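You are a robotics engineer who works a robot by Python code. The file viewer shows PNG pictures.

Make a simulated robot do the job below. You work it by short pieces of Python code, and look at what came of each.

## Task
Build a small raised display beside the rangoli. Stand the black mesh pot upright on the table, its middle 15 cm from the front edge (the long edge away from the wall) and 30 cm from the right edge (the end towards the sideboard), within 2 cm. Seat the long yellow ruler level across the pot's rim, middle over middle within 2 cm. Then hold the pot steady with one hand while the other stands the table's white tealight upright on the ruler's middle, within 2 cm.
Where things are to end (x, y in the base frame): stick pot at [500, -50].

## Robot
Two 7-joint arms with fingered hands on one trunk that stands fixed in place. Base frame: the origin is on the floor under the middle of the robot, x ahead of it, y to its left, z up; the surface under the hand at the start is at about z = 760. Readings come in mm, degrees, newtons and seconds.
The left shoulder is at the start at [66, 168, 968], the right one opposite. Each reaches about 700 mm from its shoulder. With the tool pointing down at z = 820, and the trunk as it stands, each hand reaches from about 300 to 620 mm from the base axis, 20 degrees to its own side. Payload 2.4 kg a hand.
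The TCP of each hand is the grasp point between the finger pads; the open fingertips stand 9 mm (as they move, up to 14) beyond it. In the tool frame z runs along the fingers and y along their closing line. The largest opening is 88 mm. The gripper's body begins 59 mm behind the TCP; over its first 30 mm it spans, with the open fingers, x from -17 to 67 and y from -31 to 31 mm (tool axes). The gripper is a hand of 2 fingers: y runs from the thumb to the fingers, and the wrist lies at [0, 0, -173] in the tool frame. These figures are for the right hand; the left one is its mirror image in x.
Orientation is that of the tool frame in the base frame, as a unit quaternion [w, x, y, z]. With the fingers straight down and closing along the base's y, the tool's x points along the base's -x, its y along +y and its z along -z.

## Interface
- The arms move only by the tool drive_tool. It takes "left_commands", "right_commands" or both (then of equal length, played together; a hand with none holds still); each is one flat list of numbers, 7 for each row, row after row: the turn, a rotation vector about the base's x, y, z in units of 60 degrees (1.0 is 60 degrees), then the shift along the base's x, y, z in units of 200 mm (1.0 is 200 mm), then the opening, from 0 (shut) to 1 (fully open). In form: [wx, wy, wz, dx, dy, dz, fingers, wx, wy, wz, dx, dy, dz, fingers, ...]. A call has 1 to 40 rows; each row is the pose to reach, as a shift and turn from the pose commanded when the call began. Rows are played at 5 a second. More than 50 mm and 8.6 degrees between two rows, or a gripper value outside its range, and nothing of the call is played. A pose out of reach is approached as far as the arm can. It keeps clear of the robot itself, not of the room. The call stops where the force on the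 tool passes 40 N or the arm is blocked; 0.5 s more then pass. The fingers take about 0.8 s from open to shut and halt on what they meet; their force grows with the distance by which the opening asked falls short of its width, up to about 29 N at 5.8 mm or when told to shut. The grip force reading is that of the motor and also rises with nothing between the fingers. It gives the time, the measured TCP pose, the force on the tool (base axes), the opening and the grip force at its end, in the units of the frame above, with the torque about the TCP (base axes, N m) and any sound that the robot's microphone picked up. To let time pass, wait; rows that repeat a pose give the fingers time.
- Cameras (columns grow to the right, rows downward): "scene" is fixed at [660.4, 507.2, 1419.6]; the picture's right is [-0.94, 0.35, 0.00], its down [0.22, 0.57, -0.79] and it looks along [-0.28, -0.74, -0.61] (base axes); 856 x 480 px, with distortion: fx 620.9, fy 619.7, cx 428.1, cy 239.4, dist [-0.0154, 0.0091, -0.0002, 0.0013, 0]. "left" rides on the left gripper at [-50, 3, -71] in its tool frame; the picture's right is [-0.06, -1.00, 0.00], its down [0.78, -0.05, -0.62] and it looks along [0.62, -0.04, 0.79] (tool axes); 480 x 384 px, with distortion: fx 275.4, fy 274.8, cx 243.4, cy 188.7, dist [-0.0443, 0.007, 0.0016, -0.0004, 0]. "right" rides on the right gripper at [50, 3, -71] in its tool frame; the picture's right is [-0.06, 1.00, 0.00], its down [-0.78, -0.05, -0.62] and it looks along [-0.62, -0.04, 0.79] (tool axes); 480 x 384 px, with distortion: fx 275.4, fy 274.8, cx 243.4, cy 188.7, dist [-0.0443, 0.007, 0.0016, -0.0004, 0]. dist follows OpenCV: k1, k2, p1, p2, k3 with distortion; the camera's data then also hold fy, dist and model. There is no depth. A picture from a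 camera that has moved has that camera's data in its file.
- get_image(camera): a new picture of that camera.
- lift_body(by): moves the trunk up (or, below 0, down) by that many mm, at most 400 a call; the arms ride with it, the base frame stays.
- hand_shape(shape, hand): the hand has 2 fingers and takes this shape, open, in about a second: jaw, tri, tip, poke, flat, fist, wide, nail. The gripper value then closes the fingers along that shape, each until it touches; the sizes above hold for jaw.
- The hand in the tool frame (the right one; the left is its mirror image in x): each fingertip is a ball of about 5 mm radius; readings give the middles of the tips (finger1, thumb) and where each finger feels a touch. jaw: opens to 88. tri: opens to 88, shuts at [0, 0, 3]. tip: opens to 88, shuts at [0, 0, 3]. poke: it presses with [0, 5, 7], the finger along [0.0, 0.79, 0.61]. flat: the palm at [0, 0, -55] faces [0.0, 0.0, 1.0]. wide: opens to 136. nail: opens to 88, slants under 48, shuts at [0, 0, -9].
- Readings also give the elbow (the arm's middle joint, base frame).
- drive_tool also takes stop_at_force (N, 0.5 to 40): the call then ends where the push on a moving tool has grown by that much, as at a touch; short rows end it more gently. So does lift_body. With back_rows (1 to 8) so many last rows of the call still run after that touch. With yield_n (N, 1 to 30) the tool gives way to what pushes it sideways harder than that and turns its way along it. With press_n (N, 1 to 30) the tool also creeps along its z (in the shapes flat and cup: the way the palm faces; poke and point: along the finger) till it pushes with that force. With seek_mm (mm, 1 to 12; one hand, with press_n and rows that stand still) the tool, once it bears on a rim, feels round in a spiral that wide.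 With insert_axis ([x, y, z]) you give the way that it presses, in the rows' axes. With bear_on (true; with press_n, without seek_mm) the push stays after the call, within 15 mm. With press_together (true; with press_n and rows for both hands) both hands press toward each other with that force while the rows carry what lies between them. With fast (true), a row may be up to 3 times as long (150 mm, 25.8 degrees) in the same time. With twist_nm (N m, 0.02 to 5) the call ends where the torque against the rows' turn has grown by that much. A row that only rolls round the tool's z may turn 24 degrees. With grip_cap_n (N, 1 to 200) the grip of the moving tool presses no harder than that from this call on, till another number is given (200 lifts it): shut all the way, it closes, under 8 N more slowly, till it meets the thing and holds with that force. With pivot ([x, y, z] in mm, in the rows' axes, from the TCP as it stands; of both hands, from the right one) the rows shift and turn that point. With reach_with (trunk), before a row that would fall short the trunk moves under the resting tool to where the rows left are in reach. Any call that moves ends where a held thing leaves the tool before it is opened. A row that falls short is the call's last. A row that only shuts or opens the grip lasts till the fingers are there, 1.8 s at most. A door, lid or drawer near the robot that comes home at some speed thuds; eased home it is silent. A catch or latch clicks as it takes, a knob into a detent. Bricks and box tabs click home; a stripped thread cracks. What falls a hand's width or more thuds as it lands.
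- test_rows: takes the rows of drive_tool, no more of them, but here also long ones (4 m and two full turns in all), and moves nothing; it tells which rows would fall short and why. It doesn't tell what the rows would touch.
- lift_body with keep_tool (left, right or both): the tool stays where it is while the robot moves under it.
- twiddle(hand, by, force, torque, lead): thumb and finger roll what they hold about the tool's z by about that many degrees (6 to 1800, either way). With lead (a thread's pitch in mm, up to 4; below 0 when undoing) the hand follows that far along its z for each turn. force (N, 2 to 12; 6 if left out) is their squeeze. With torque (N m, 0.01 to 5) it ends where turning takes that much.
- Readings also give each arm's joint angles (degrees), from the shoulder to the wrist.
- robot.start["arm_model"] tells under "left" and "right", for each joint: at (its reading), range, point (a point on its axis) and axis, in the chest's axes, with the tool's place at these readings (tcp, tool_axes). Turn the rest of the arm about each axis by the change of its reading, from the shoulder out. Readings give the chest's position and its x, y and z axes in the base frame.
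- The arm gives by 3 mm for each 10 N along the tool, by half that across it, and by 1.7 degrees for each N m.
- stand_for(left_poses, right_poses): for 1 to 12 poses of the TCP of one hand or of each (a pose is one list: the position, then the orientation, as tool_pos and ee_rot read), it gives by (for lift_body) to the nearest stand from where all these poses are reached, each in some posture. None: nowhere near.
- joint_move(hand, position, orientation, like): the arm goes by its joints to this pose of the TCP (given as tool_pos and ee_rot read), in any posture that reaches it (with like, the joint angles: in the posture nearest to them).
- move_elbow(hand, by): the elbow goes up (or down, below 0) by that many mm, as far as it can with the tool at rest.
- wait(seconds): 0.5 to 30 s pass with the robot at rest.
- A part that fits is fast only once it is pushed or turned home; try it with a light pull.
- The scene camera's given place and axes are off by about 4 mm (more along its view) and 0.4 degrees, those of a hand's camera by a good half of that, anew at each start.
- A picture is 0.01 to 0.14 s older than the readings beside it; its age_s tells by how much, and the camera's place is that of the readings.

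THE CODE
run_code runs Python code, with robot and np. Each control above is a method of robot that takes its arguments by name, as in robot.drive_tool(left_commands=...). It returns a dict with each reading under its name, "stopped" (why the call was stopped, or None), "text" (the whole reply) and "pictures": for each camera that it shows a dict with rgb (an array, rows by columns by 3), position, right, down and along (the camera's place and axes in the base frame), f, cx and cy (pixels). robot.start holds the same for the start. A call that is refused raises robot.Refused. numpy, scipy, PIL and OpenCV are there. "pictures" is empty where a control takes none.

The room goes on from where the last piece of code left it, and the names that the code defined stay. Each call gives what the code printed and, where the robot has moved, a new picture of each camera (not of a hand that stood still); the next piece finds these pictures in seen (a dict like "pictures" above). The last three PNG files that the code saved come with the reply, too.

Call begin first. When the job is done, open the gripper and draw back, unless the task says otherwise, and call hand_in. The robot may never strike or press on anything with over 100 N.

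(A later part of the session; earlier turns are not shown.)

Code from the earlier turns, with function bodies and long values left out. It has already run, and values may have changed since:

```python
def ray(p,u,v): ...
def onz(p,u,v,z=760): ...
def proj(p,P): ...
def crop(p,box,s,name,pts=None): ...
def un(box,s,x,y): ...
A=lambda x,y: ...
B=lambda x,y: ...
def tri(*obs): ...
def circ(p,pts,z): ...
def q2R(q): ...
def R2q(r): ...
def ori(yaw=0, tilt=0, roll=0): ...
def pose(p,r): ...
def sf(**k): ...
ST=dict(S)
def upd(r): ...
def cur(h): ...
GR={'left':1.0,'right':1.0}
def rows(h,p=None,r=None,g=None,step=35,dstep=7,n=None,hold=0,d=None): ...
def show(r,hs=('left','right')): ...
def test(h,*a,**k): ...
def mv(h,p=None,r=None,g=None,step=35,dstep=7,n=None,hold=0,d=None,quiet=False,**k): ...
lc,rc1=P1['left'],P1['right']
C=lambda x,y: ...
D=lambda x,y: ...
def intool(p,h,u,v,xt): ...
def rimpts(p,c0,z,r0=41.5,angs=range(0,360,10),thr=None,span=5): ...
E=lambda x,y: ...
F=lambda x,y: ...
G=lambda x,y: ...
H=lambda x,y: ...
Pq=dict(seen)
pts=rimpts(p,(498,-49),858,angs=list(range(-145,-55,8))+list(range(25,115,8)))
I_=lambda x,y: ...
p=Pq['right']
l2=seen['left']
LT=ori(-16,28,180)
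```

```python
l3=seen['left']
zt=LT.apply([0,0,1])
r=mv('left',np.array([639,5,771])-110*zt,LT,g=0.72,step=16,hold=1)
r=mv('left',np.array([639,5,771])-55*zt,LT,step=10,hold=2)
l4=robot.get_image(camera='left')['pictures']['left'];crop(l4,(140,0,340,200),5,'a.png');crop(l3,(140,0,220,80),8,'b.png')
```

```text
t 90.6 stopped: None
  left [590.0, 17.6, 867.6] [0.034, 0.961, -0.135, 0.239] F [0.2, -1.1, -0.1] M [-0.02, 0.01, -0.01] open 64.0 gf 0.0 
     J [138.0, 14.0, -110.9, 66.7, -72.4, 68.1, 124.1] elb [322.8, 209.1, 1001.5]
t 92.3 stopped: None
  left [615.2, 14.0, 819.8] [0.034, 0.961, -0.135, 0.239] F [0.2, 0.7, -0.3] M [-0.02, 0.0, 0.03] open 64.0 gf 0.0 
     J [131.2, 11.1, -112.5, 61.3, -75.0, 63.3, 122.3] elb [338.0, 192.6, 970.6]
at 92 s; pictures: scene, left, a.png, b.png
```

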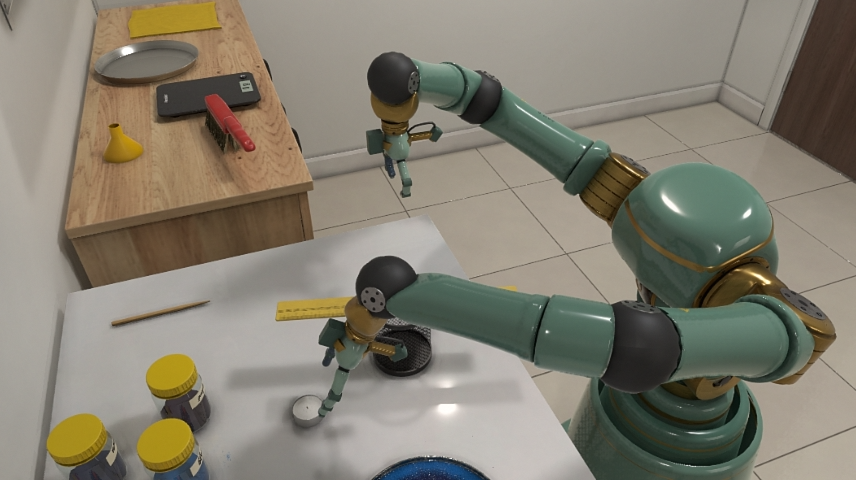

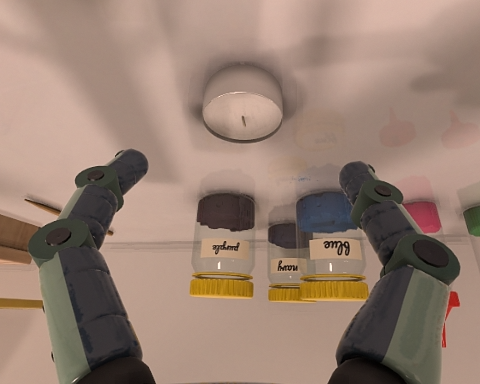

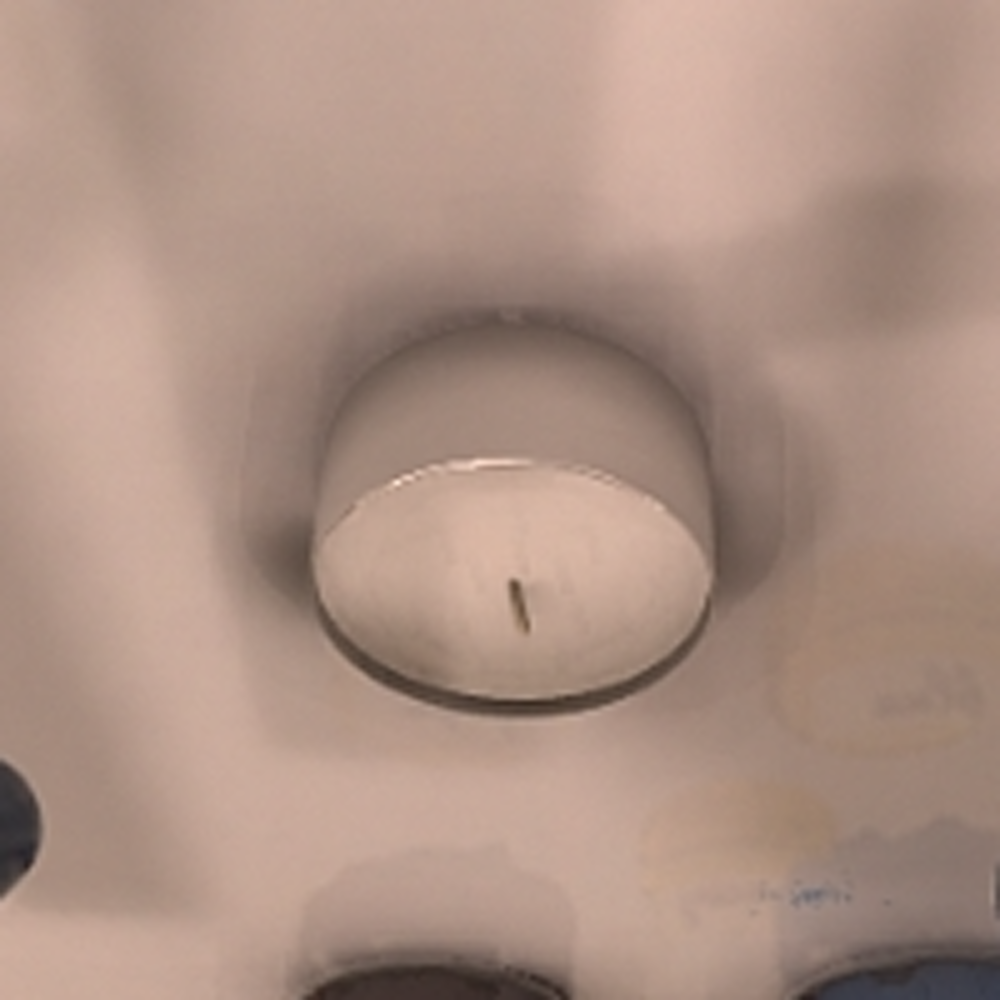

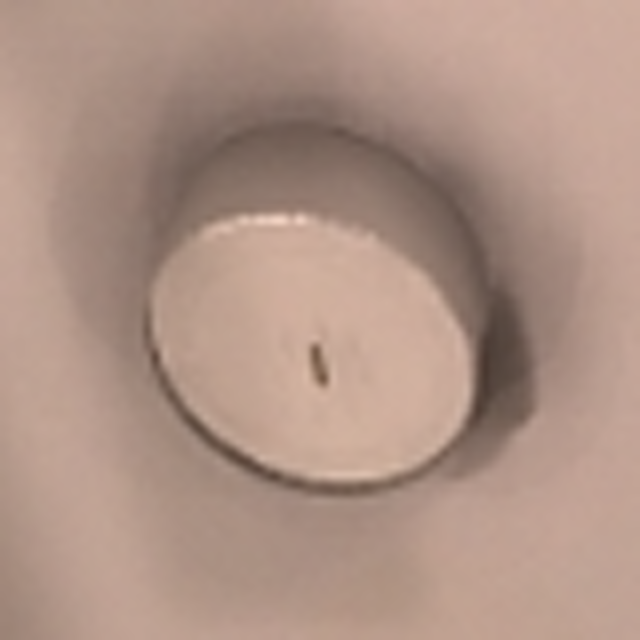

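```python
J=lambda x,y:un((140,0),5,x,y);K_=lambda x,y:un((140,0),8,x,y)
print('wick base',tri((l4,J(514,581)),(l3,K_(315,345))))
t4=[J(*q) for q in [(313,575),(500,461),(714,585),(515,716),(390,487),(650,498),(370,670),(660,675)]]
t3=[K_(*q) for q in [(145,320),(270,216),(478,375),(340,495),(200,440),(420,270)]]
for z in (773,775,777,779): print(z,circ(l4,t4,z),circ(l3,t3,z))
print('base',circ(l4,[J(*q) for q in [(328,440),(510,318),(705,445),(400,352),(630,352)]],761))
print(ST['left_fingertips'])
```

```text
wick base (array([639.6,   5.4, 775.4]), [0.8, 0.8])
773 [646.7   2.9  19.8] [643.2   3.7  19.3]
775 [644.2   3.6  19.3] [641.8   4.7  19.2]
777 [641.7   4.2  18.9] [640.4   5.6  19. ]
779 [639.2   4.9  18.4] [639.    6.5  18.8]
base [641.4   4.2  18.8]
[[-0.3, 37.6, 4.2], [0.1, -36.9, 3.4]]
at 92 s; pictures: none, as the robot has not moved
```

```python
gp=np.array([641,4.5,769.5])-4*zt
r=mv('left',gp-14*zt,LT,step=8,hold=1,stop_at_force=3)
r=mv('left',gp,LT,step=4,hold=2,stop_at_force=3);print(gp)
```

```text
t 94.4 stopped: None
  left [632.5, 4.4, 785.0] [0.034, 0.961, -0.135, 0.239] F [-0.2, 0.0, 0.1] M [-0.01, 0.01, 0.0] open 64.0 gf 0.0 
     J [125.6, 7.3, -113.1, 54.2, -76.0, 60.6, 119.8] elb [348.6, 178.1, 948.9]
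t 95.7 stopped: None
  left [639.2, 5.5, 772.0] [0.035, 0.96, -0.137, 0.243] F [0.5, 0.0, -0.6] M [-0.01, 0.0, -0.03] open 64.0 gf 0.1 
     J [123.6, 6.5, -113.4, 52.2, -76.7, 59.1, 118.9] elb [350.6, 170.5, 936.6]
[639.2   5.  773. ]
at 96 s; pictures: scene, left
```

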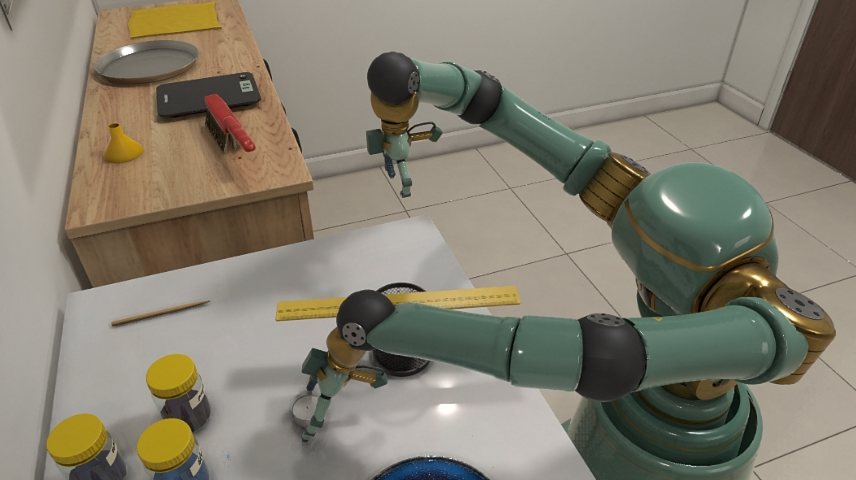

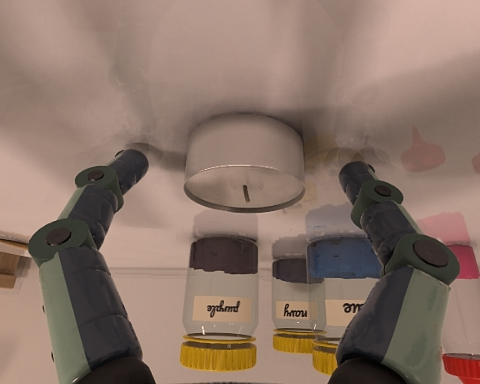

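```python
r=mv('left',g=0.0,n=1,hold=4,grip_cap_n=5);print(r['left_fingertips'])
Lg=cur('left');l5=robot.get_image(camera='left')['pictures']['left']
r=mv('left',d=[-3,3,20],n=4,hold=2)
l6=robot.get_image(camera='left')['pictures']['left'];crop(l5,(140,80,350,240),4,'a.png');crop(l6,(140,80,350,240),4,'b.png')
```

```text
t 99.1 stopped: None
  left [639.2, 5.5, 772.1] [0.035, 0.96, -0.137, 0.243] F [0.6, 1.1, -0.4] M [0.03, 0.03, -0.03] open 29.9 gf 5.0 
     J [123.6, 6.5, -113.4, 52.2, -76.6, 59.1, 118.9] elb [352.1, 172.2, 935.8]
  > left_touch: [[-0.2, 8.2, 3.7], [-0.1, -29.4, 3.1]]
[[0.3, 11.0, 4.0], [0.2, -33.8, 3.0]]
t 100.4 stopped: None
  left [636.4, 7.4, 792.4] [0.035, 0.96, -0.137, 0.243] F [-0.6, 0.1, 0.0] M [-0.03, 0.04, 0.02] open 29.9 gf 5.2 
     J [125.7, 7.0, -112.3, 52.3, -75.7, 61.4, 118.2] elb [346.2, 176.3, 950.1]
  > left_touch: [[0.5, 8.2, 4.1], [-0.2, -29.0, 3.4]]
at 100 s; pictures: scene, left, a.png, b.png
```

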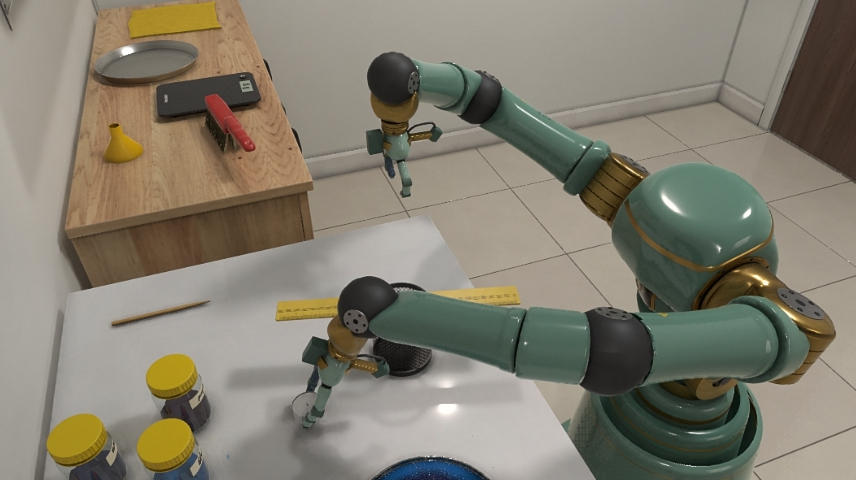

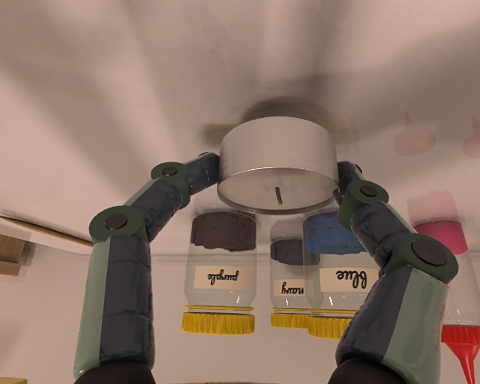

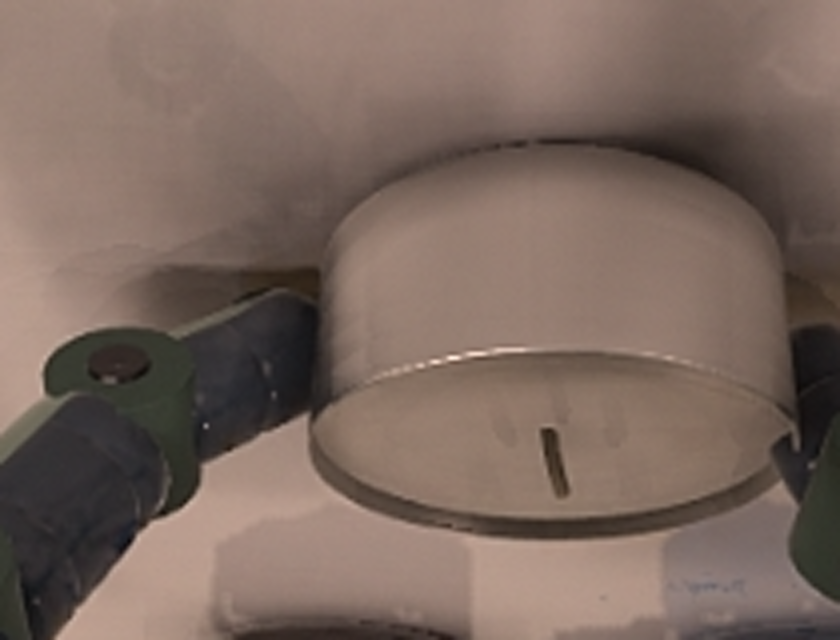

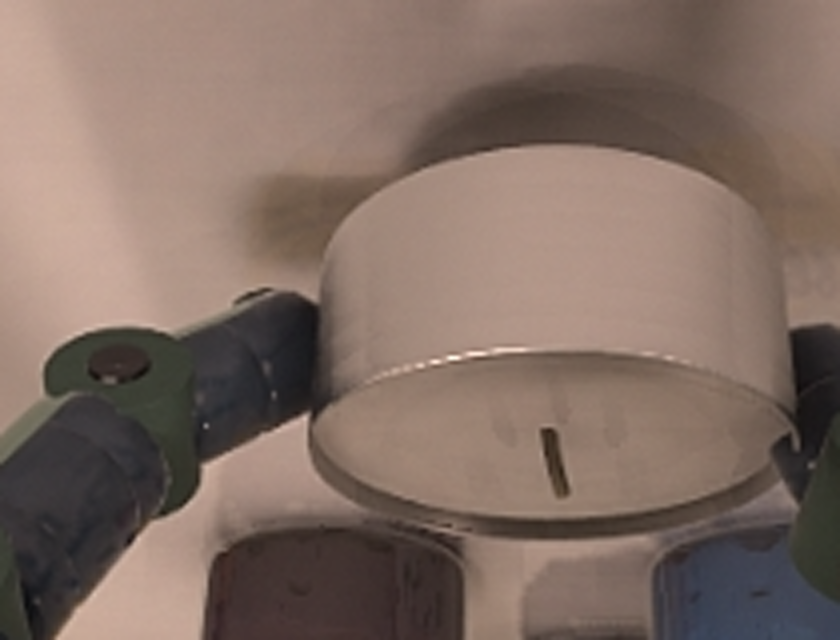

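```python
r=mv('left',Lg[0]+[0,0,4],step=5,hold=1)
p0,_=cur('left')
r=mv('left',d=[0,0,Lg[0][2]-2-p0[2]],n=6,stop_at_force=2)
la=robot.get_image(camera='left')['pictures']['left']
r=mv('left',g=0.8,n=1,hold=4);print(r['left_fingertips'])
lb=robot.get_image(camera='left')['pictures']['left'];crop(la,(140,80,390,240),4,'a.png');crop(lb,(140,80,390,240),4,'b.png')
```

```text
t 101.7 stopped: None
  left [640.1, 6.9, 776.3] [0.035, 0.96, -0.137, 0.243] F [0.4, 0.6, 0.1] M [0.0, -0.02, -0.02] open 29.9 gf 4.9 
     J [123.9, 6.7, -113.0, 52.2, -76.7, 59.6, 118.7] elb [351.4, 173.7, 938.8]
  > left_touch: [[0.1, 7.7, 3.8], [0.8, -29.4, 2.6]]
t 103.7 stopped: stopped in row 6 (left hand): the force on the tool changed by as much as was asked; the commanded pose now lies on the row's line, as far along as the tool got
  left [639.1, 5.3, 770.3] [0.035, 0.96, -0.137, 0.243] F [1.7, 0.1, 0.8] M [0.01, 0.01, 0.03] open 30.5 gf 4.9 
     J [123.5, 6.8, -113.2, 52.5, -77.0, 59.1, 119.1] elb [351.2, 176.3, 937.6]
  > left_touch: [[-0.1, 7.8, 4.3], [0.6, -30.1, 2.7]]
t 105.6 stopped: None
  left [638.6, 6.3, 770.9] [0.035, 0.96, -0.137, 0.243] F [0.4, -0.2, 0.0] M [-0.02, -0.03, 0.0] open 71.2 gf 0.0 
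     J [123.5, 6.8, -113.2, 52.5, -77.0, 59.1, 119.0] elb [351.2, 176.3, 937.6]
[[0.0, 40.2, 3.4], [0.3, -42.1, 3.5]]
at 106 s; pictures: scene, left, a.png, b.png
```

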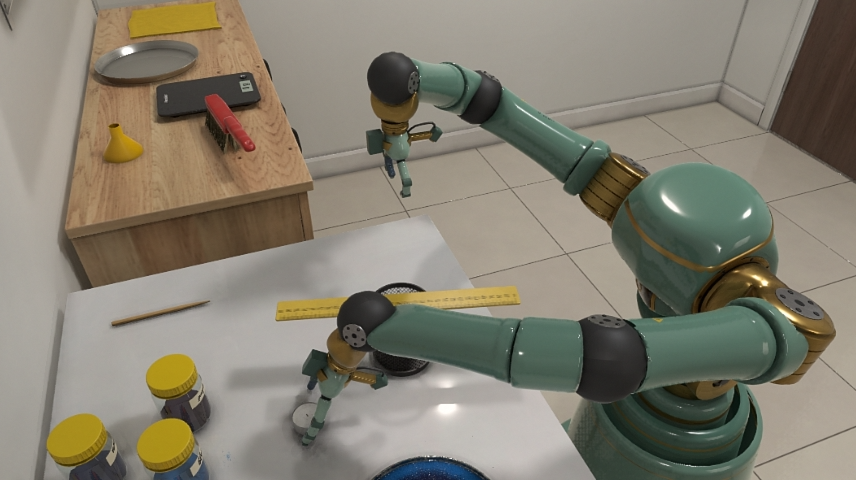

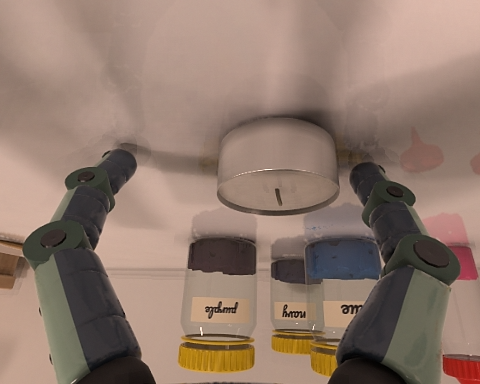

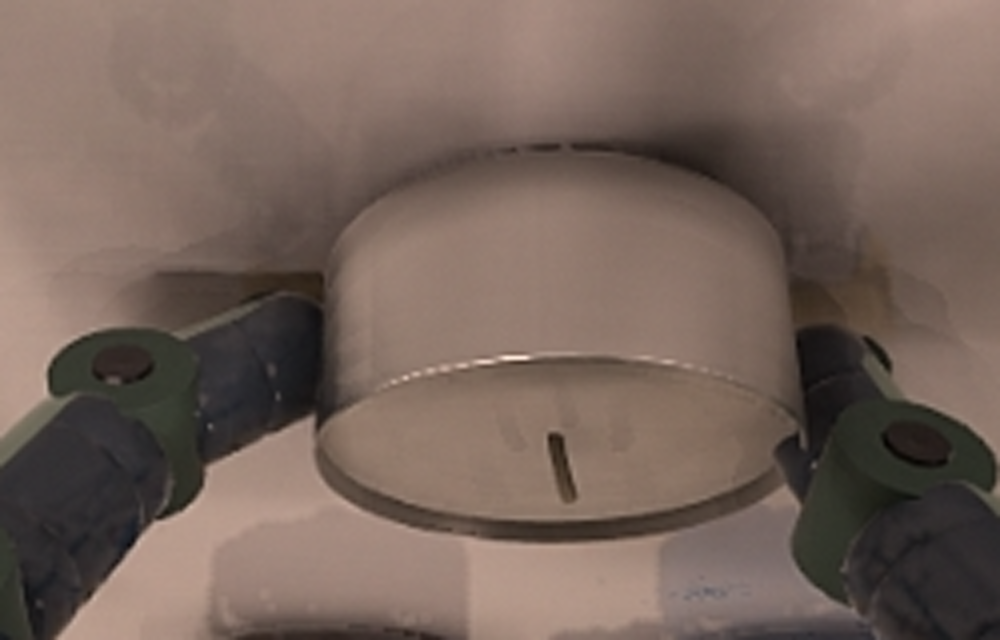

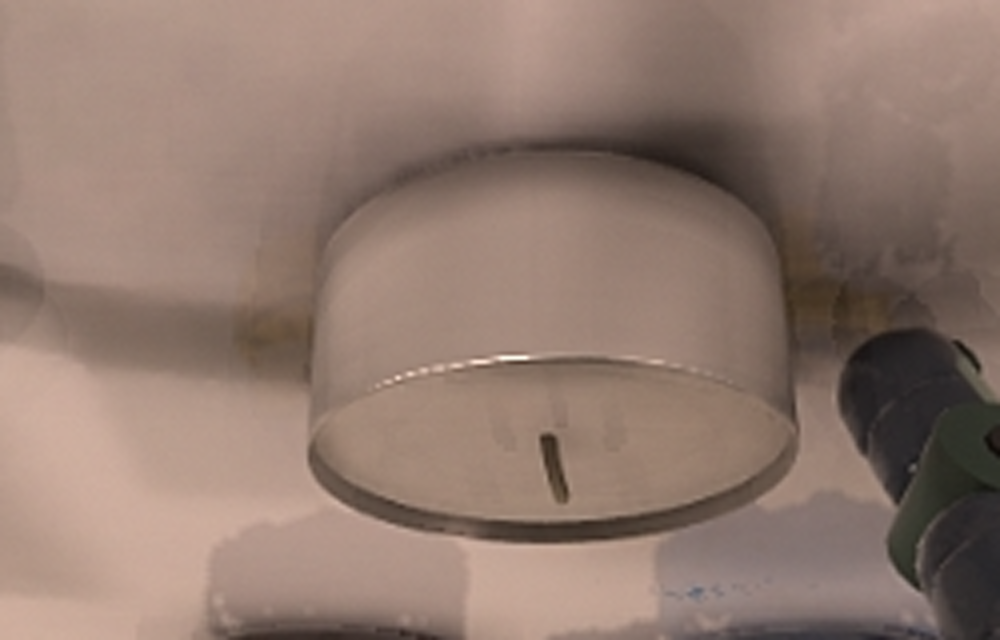

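```python
gp2=Lg[0]+Lg[1].apply([0,-10.5,0])+[0,0,1.5]
r=mv('left',gp2,step=4,hold=2)
for g in (0.62,0.5,0.42,0.34):
    r=mv('left',g=g,n=1,hold=2,quiet=True);print(g,r['left_opening'],r['left_gripper_force'],r['left_fingertips'],r.get('left_touch'))
```

```text
t 106.7 stopped: None
  left [644.3, 16.0, 773.9] [0.034, 0.96, -0.136, 0.243] F [-0.3, -0.5, 0.1] M [0.03, -0.02, -0.01] open 71.2 gf 0.1 
     J [123.3, 7.5, -112.7, 51.1, -76.5, 59.6, 116.8] elb [352.3, 176.9, 937.4]
0.62 54.2 0.0 [[-0.1, 32.2, 3.9], [-0.2, -32.8, 3.1]] None
0.5 43.3 0.2 [[0.5, 27.1, 3.4], [0.0, -27.8, 3.1]] None
0.42 37.6 0.1 [[-0.2, 24.1, 3.0], [0.0, -23.4, 3.4]] None
0.34 33.6 4.7 [[-0.1, 21.3, 2.7], [0.2, -22.2, 3.2]] [[0.8, 19.0, 3.0], [-0.3, -19.0, 3.3]]
at 112 s; pictures: scene, left
```

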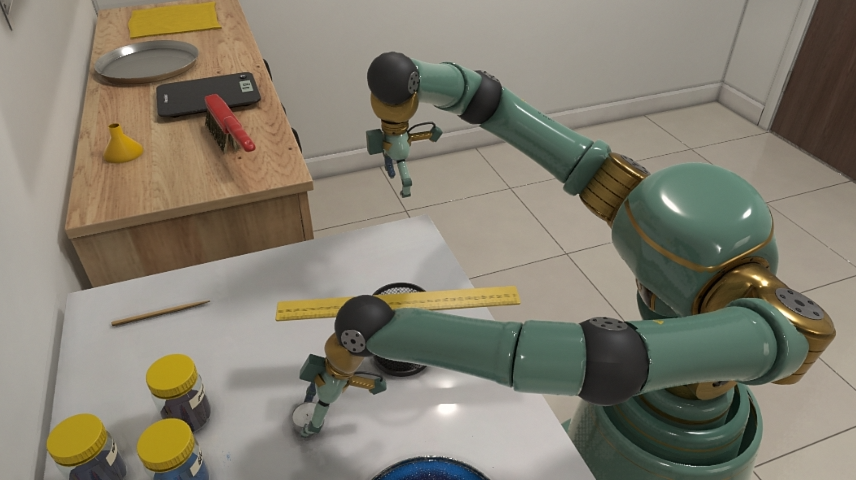

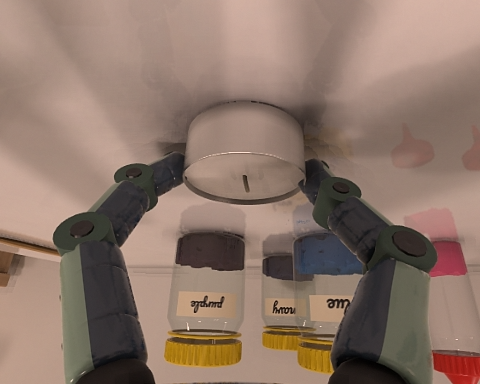

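```python
Lg=cur('left');l7=seen['left']
tp=[(183,180),(245,152),(306,183),(245,205),(210,199),(280,200)]
for z in (776,777,778): print(circ(l7,tp,z))
print('wick',onz(l7,245,175,775),Lg[0])
r=mv('left',d=[-4,4,25],n=5)
r=mv('left',[590,70,925],LT,step=14,hold=2)
l8=robot.get_image(camera='left')['pictures']['left'];crop(l7,(140,80,350,240),4,'a.png');crop(l8,(140,80,350,240),4,'b.png')
r=upd(robot.hand_shape(shape='wide',hand='right'));GR['right']=1.0
for yaw in (45,60,75):
    for t in (60,70):
        Rr=ori(yaw,t);zz=Rr.apply([0,0,1]);print(yaw,t);test('right',np.array([498,-49,815])-100*zz,Rr)
```

```text
[647.2  14.6  19.7]
[645.1  15.1  19.2]
[642.9  15.6  18.6]
wick [643.1  15.8 775. ] [644.3  16.  773.9]
t 112.9 stopped: None
  left [637.9, 18.2, 798.2] [0.035, 0.96, -0.137, 0.243] F [1.2, 0.5, 0.0] M [-0.02, -0.01, -0.01] open 33.2 gf 4.5 
     J [126.1, 8.6, -111.8, 52.6, -75.7, 62.1, 116.9] elb [346.5, 184.6, 949.5]
  > left_touch: [[0.3, 18.6, 3.5], [-0.8, -18.8, 3.5]]
t 115.6 stopped: None
  left [590.7, 69.4, 925.9] [0.033, 0.961, -0.137, 0.238] F [0.6, -0.2, 0.4] M [-0.01, 0.02, 0.01] open 33.2 gf 5.0 
     J [141.2, 18.8, -106.5, 60.2, -70.5, 77.2, 113.8] elb [310.9, 230.5, 1013.2]
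  > left_touch: [[-0.3, 18.1, 3.1], [-0.4, -18.9, 3.2]]
45 60
every row is in reach
right fingertips at the last pose, as now bent (base frame): [[377.0, -66.0, 871.0], [479.0, -168.0, 871.0]]
45 70
every row is in reach
right fingertips at the last pose, as now bent (base frame): [[371.0, -72.0, 853.0], [473.0, -174.0, 853.0]]
60 60
every row is in reach
right fingertips at the last pose, as now bent (base frame): [[386.0, -96.0, 871.0], [511.0, -169.0, 871.0]]
60 70
every row is in reach
right fingertips at the last pose, as now bent (base frame): [[382.0, -103.0, 853.0], [506.0, -176.0, 853.0]]
75 60
every row is in reach
right fingertips at the last pose, as now bent (base frame): [[402.0, -123.0, 871.0], [541.0, -161.0, 871.0]]
75 70
every row is in reach
right fingertips at the last pose, as now bent (base frame): [[400.0, -131.0, 853.0], [539.0, -169.0, 853.0]]
at 117 s; pictures: scene, right, left, a.png, b.png
```

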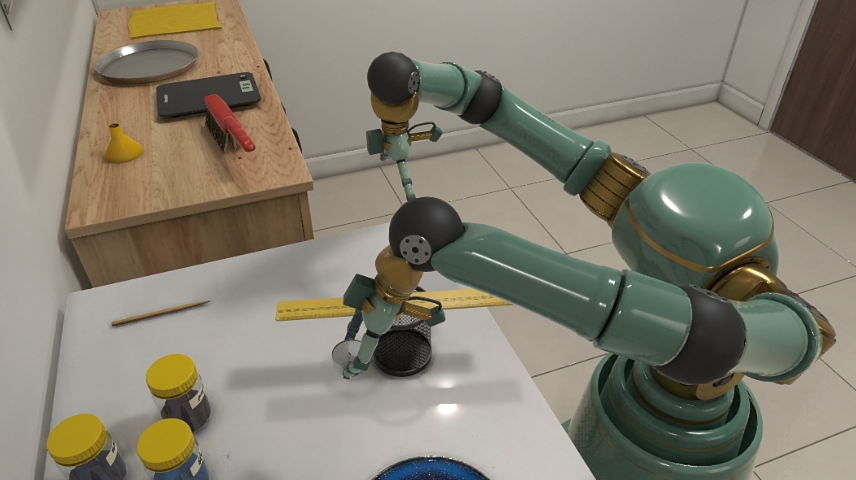

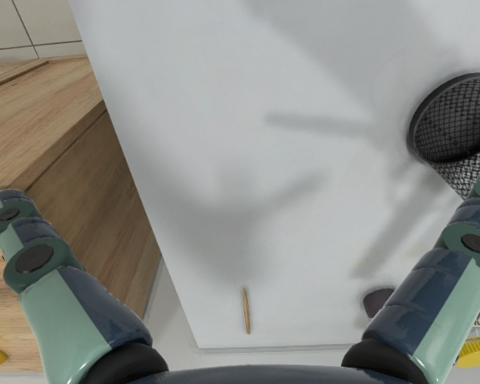

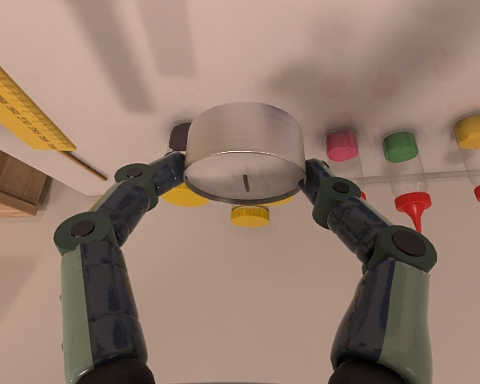

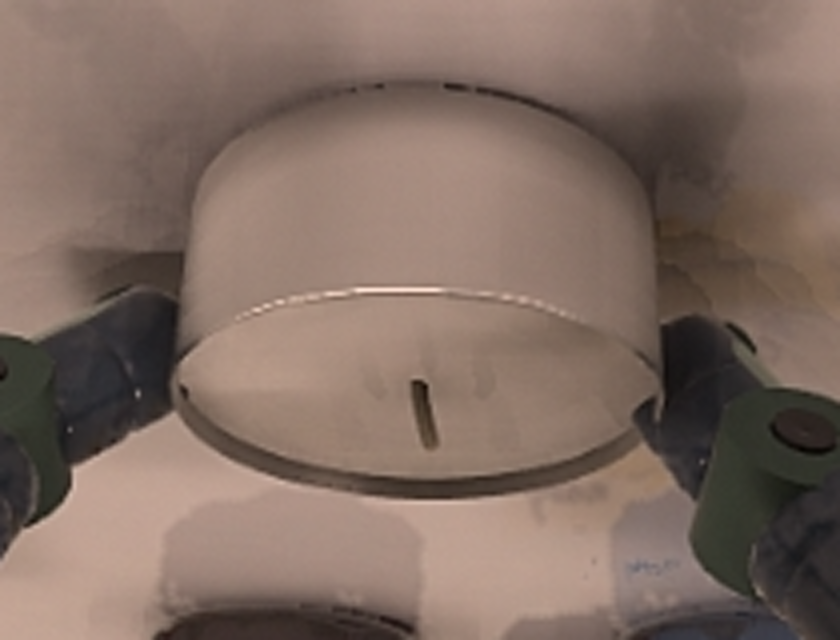

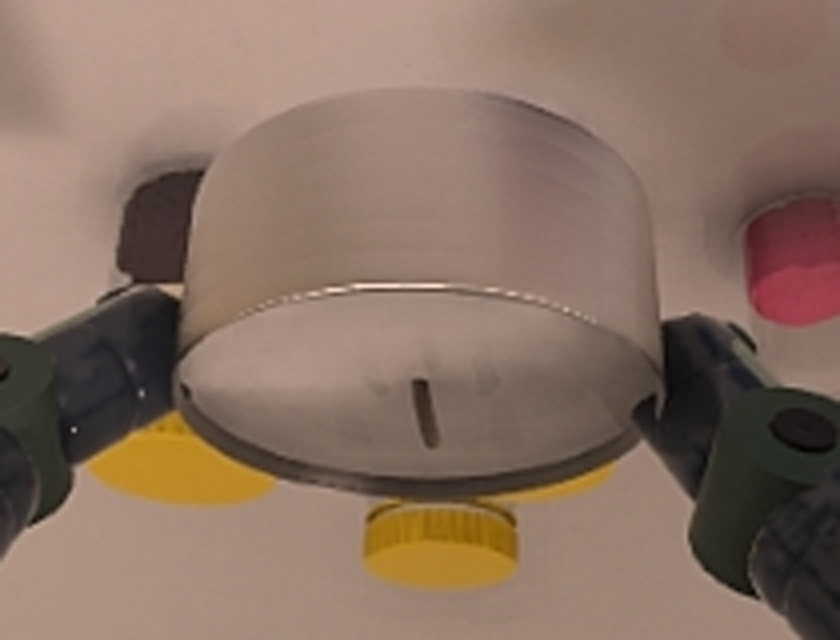

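```python
RH=ori(75,75);zh=RH.apply([0,0,1]);hd=np.array([np.cos(np.radians(75)),np.sin(np.radians(75)),0])
hold=np.array([498.5,-49,821])-5*hd
pre=hold-125*hd+[0,0,40]
print(pre);test('right',pre,RH);test('right',hold,RH)
r=mv('right',pre,RH,step=20,dstep=5,hold=2);show(r,('left',))
```

```text
[ 464.9 -174.6  861. ]
every row is in reach
right fingertips at the last pose, as now bent (base frame): [[391.0, -167.0, 864.0], [530.0, -204.0, 864.0]]
every row is in reach
right fingertips at the last pose, as now bent (base frame): [[424.0, -46.0, 824.0], [563.0, -83.0, 824.0]]
t 121.2 stopped: None
  right [464.2, -175.5, 859.9] [0.484, -0.48, 0.631, 0.37] F [-0.4, 0.0, 0.2] M [-0.01, -0.02, -0.03] open 135.7 gf 0.1 
     J [97.4, 74.6, -71.5, 102.0, 152.4, -53.5, -154.5] elb [184.8, -422.9, 861.4]
  > left_touch: [[-0.7, 18.6, 3.2], [-0.4, -19.2, 3.5]]
t 121.2 stopped: None
  left [590.3, 68.9, 926.1] [0.033, 0.961, -0.137, 0.238] F [0.9, 0.2, -0.8] M [-0.02, 0.01, 0.0] open 33.2 gf 5.2 
     J [141.0, 18.9, -106.6, 60.3, -70.5, 76.9, 113.9] elb [307.3, 229.5, 1014.7]
  > left_touch: [[-0.7, 18.6, 3.2], [-0.4, -19.2, 3.5]]
at 121 s; pictures: scene, right
```

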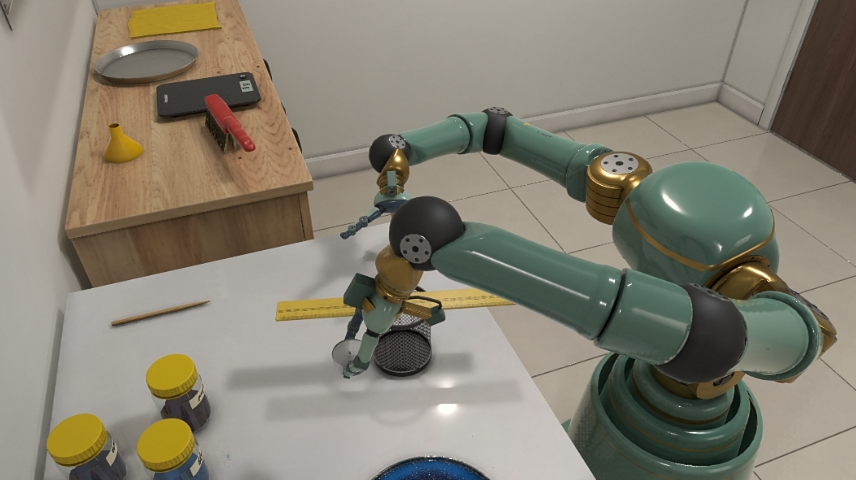

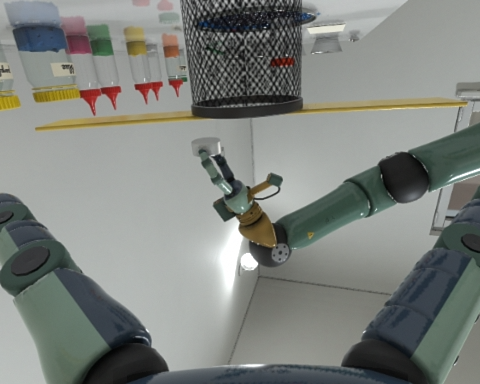

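```python
LP=ori(-48,28,180)
test('left',[500,-49,876],LP)
r=mv('left',[545,35,930],LP,step=14,dstep=4,hold=1)
r=mv('right',hold-100*hd+[0,0,3],RH,g=0.88,step=12,hold=1)
r=mv('right',hold-55*hd,RH,step=10,hold=2,stop_at_force=3)
p=robot.get_image(camera='right')['pictures']['right']
ang=np.radians(np.arange(0,360,10))
ring=lambda c,rr,z:np.c_[c[0]+rr*np.cos(ang),c[1]+rr*np.sin(ang),np.full(len(ang),z)]
crop(p,(0,0,480,384),2,'a.png',proj(p,ring((498.5,-49),41.3,858)))
```

```text
every row is in reach
left fingertips at the last pose, as now bent (base frame): [[485.0, -62.0, 873.0], [518.0, -33.0, 874.0]]
t 123.2 stopped: None
  left [546.4, 37.5, 930.0] [0.098, 0.887, -0.394, 0.22] F [-0.4, 1.0, -0.4] M [0.01, 0.03, 0.01] open 33.1 gf 4.2 
     J [138.5, 24.2, -97.1, 69.1, -63.8, 78.3, 88.9] elb [305.1, 252.7, 1003.7]
  > left_touch: [[-0.2, 18.9, 2.2], [0.0, -18.6, 3.6]]
t 124.7 stopped: None
  right [471.9, -149.5, 823.6] [0.483, -0.485, 0.628, 0.37] F [0.8, 0.1, -0.5] M [-0.04, -0.02, -0.01] open 121.5 gf 0.1 
     J [85.9, 70.6, -64.3, 103.7, 147.3, -49.0, -155.5] elb [199.7, -414.6, 838.2]
  > left_touch: [[-0.5, 18.9, 3.7], [-0.1, -17.7, 2.9]]
t 127.2 stopped: None
  right [481.0, -104.9, 822.9] [0.482, -0.482, 0.629, 0.373] F [-0.1, 0.3, 1.1] M [0.02, 0.02, -0.02] open 118.5 gf 0.0 
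     J [84.1, 63.2, -60.8, 105.1, 137.7, -44.7, -145.9] elb [229.8, -400.3, 822.6]
  > left_touch: [[0.6, 19.1, 2.8], [0.1, -18.2, 3.8]]
at 127 s; pictures: scene, right, left, a.png
```

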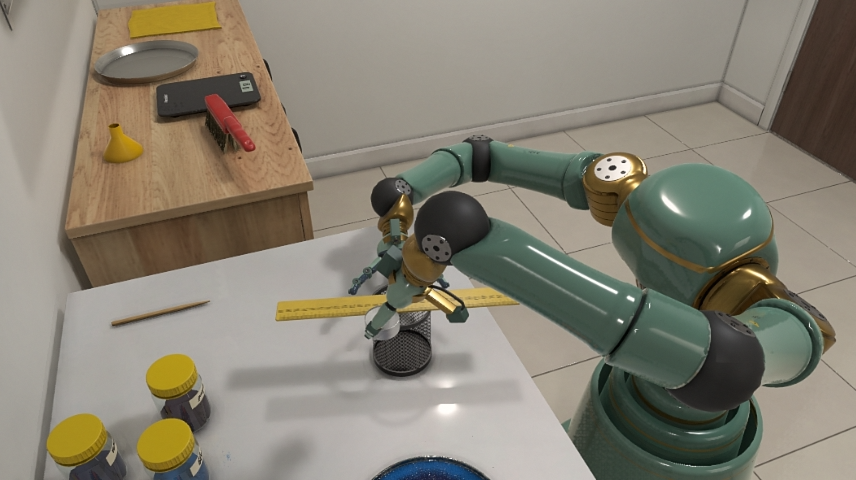

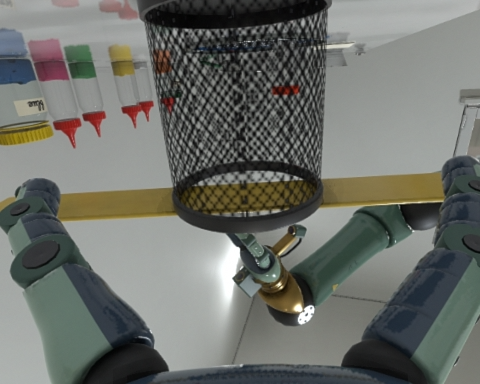

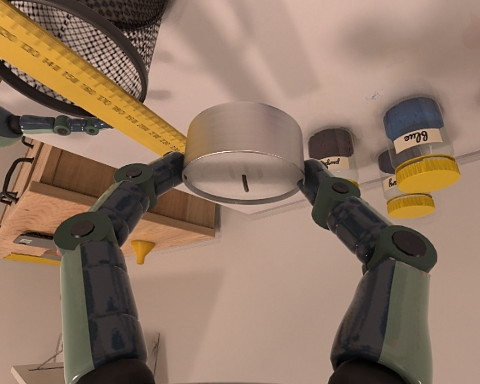

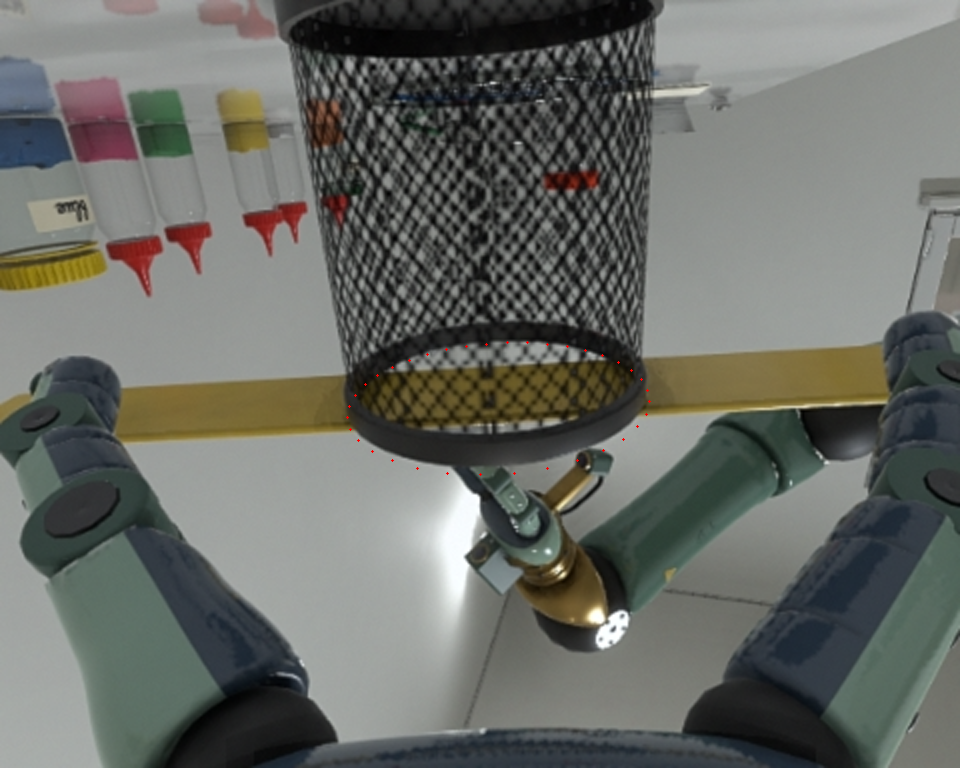

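```python
r=mv('right',hold-22*hd,RH,step=6,hold=1,stop_at_force=2.5)
if r['stopped'] is None:
    r=mv('right',hold,RH,step=3,hold=2,stop_at_force=2.5)
print(hold)
p=robot.get_image(camera='right')['pictures']['right']
crop(p,(0,0,480,384),2,'a.png',proj(p,ring((498.5,-49),41.3,856)))
l=robot.get_image(camera='left')['pictures']['left'];crop(l,(0,0,240,200),4,'b.png')
```

```text
t 128.9 stopped: None
  right [493.1, -76.8, 820.7] [0.483, -0.485, 0.628, 0.372] F [0.6, 0.3, 0.1] M [-0.01, 0.02, -0.01] open 118.5 gf 0.1 
     J [85.7, 57.8, -62.8, 104.0, 132.6, -41.7, -142.1] elb [249.0, -386.9, 818.7]
  > left_touch: [[0.7, 19.6, 2.5], [0.4, -18.4, 3.5]]
t 131.0 stopped: None
  right [495.5, -52.7, 820.3] [0.485, -0.481, 0.63, 0.37] F [-0.4, 0.7, 0.2] M [0.0, 0.0, -0.01] open 118.5 gf 0.0 
     J [87.2, 54.4, -64.7, 104.4, 128.4, -38.5, -137.7] elb [261.1, -373.1, 819.1]
  > left_touch: [[-0.9, 18.6, 2.4], [0.3, -18.1, 3.8]]
[497.2 -53.8 821. ]
at 131 s; pictures: scene, right, a.png, b.png
```

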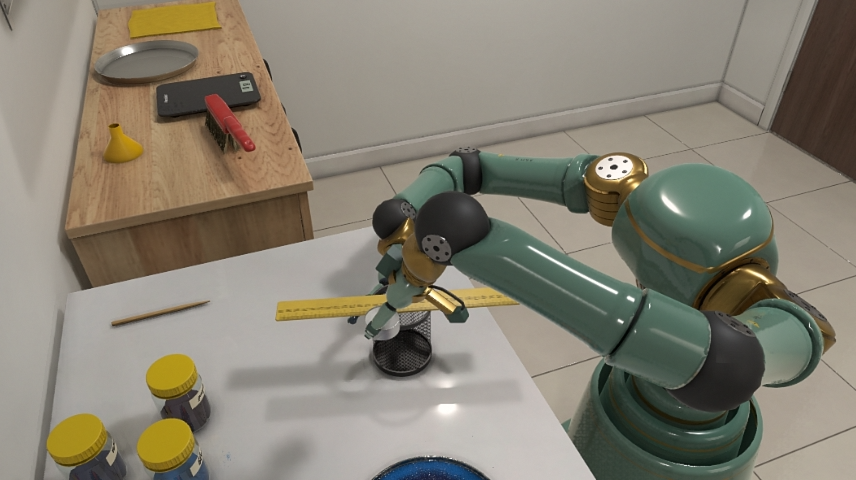

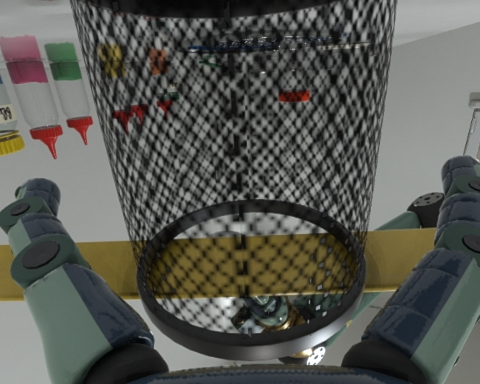

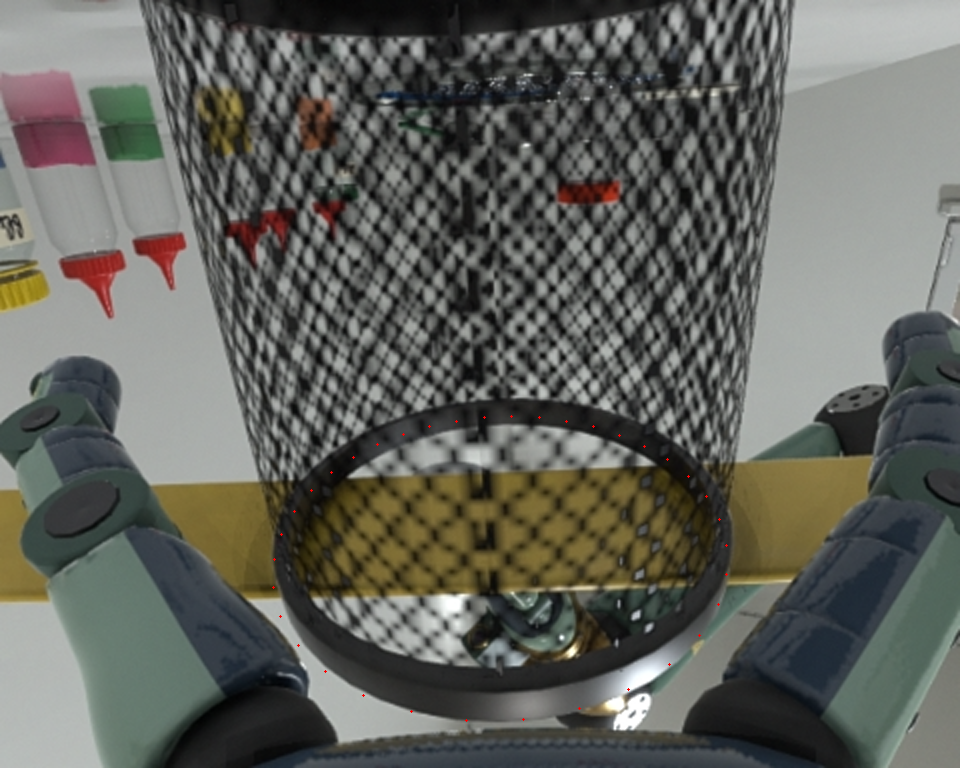

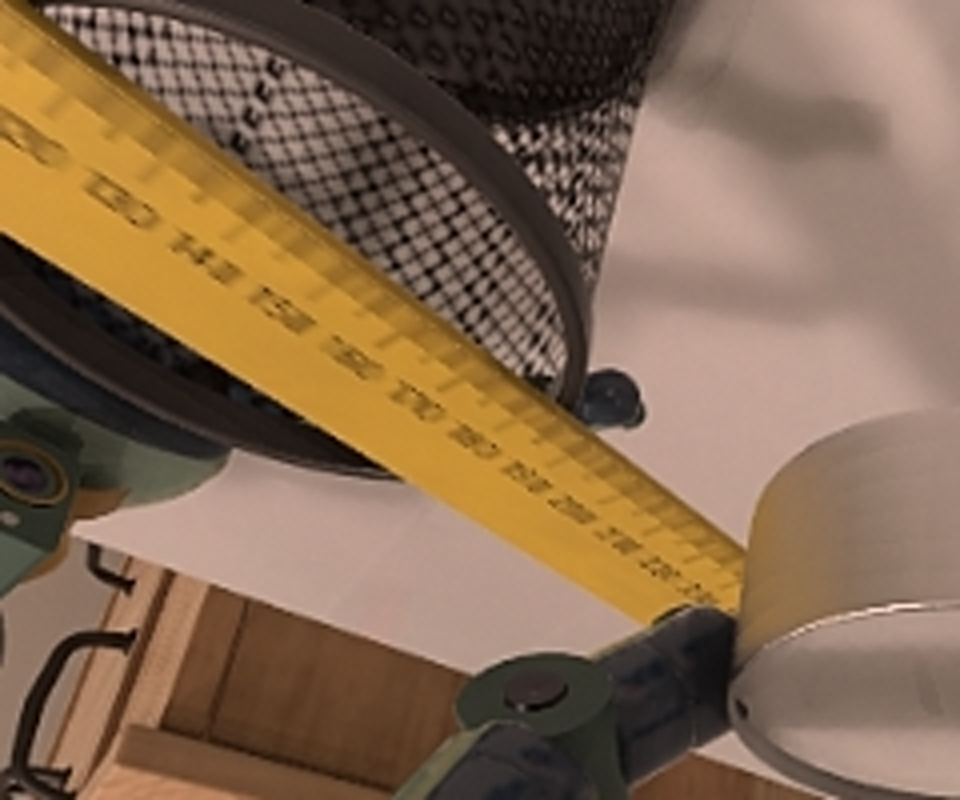

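```python
for g in (0.72,0.65,0.60,0.56,0.52):
    r=mv('right',g=g,n=1,hold=2,quiet=True,grip_cap_n=4);print(g,r['stopped'],r['right_opening'],r['right_gripper_force'],r['right_fingertips'],r.get('right_touch'),r.get('right_mean force'))
    if r['right_gripper_force']>3.3 and r.get('right_touch') and all(t is not None for t in r['right_touch']): break
```

```text
0.72 None 95.7 0.0 [[0.1, 54.9, 1.9], [-0.4, -54.1, -0.1]] None [-0.05, -0.13, -0.13]
0.65 None 88.1 0.1 [[0.3, 49.3, 3.3], [0.1, -50.0, 3.0]] None [-0.01, 0.1, 0.02]
0.6 None 80.0 0.8 [[-0.4, 42.2, 3.9], [-0.2, -45.8, 4.7]] None [0.11, -0.03, -0.07]
0.56 None 77.4 3.9 [[0.0, 42.3, 4.0], [0.1, -43.0, 3.7]] [[0.0, 39.0, 4.0], [-0.2, -39.0, -2.3]] [0.58, 0.09, -0.04]
at 136 s; pictures: scene, right
```

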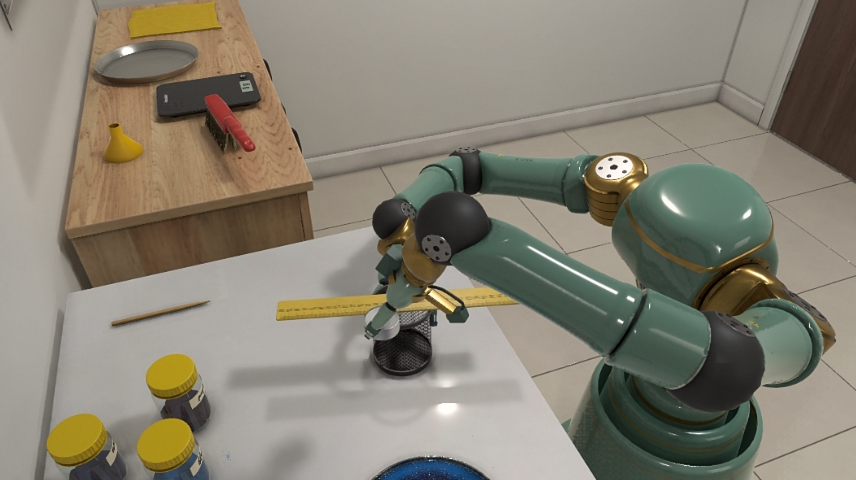

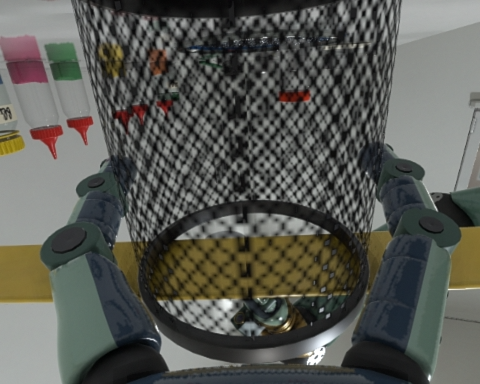

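```python
l=robot.get_image(camera='left')['pictures']['left']
r=mv('left',[500,-48.5,912],LP,step=10,hold=1)
r=mv('left',[499,-48.5,895],LP,step=5,hold=2,stop_at_force=2.5);show(r,('right',))
l9=robot.get_image(camera='left')['pictures']['left']
crop(l9,(0,0,480,300),3,'a.png')
```

```text
t 138.3 stopped: None
  left [498.2, -48.7, 913.0] [0.096, 0.888, -0.393, 0.22] F [-0.5, 1.0, 0.5] M [0.0, 0.02, -0.01] open 33.2 gf 4.7 
     J [142.1, 16.7, -98.6, 79.8, -64.2, 71.4, 105.8] elb [308.2, 219.0, 1018.6]
  > left_touch: [[0.3, 18.9, 3.7], [0.4, -17.8, 2.4]]
  > right_touch: [[-0.2, 38.8, 4.1], [0.1, -38.8, -2.3]]
t 139.7 stopped: None
  left [500.2, -48.4, 893.2] [0.102, 0.886, -0.396, 0.219] F [-0.7, -0.1, -1.1] M [0.03, 0.01, 0.01] open 33.2 gf 5.0 
     J [140.3, 17.8, -99.4, 82.6, -65.6, 68.8, 106.5] elb [311.4, 227.1, 1009.1]
  > left_touch: [[0.7, 18.5, 2.5], [0.8, -18.5, 2.2]]
  > right_touch: [[0.1, 38.9, 4.2], [0.3, -38.5, -1.5]]
t 139.7 stopped: None
  right [495.5, -53.1, 820.3] [0.485, -0.481, 0.63, 0.37] F [1.2, -0.5, 0.6] M [0.01, -0.03, 0.01] open 78.0 gf 3.7 
     J [87.4, 54.5, -64.7, 104.4, 128.4, -38.6, -137.5] elb [263.6, -376.3, 817.8]
  > left_touch: [[0.7, 18.5, 2.5], [0.8, -18.5, 2.2]]
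  > right_touch: [[0.1, 38.9, 4.2], [0.3, -38.5, -1.5]]
at 140 s; pictures: scene, left, a.png
```

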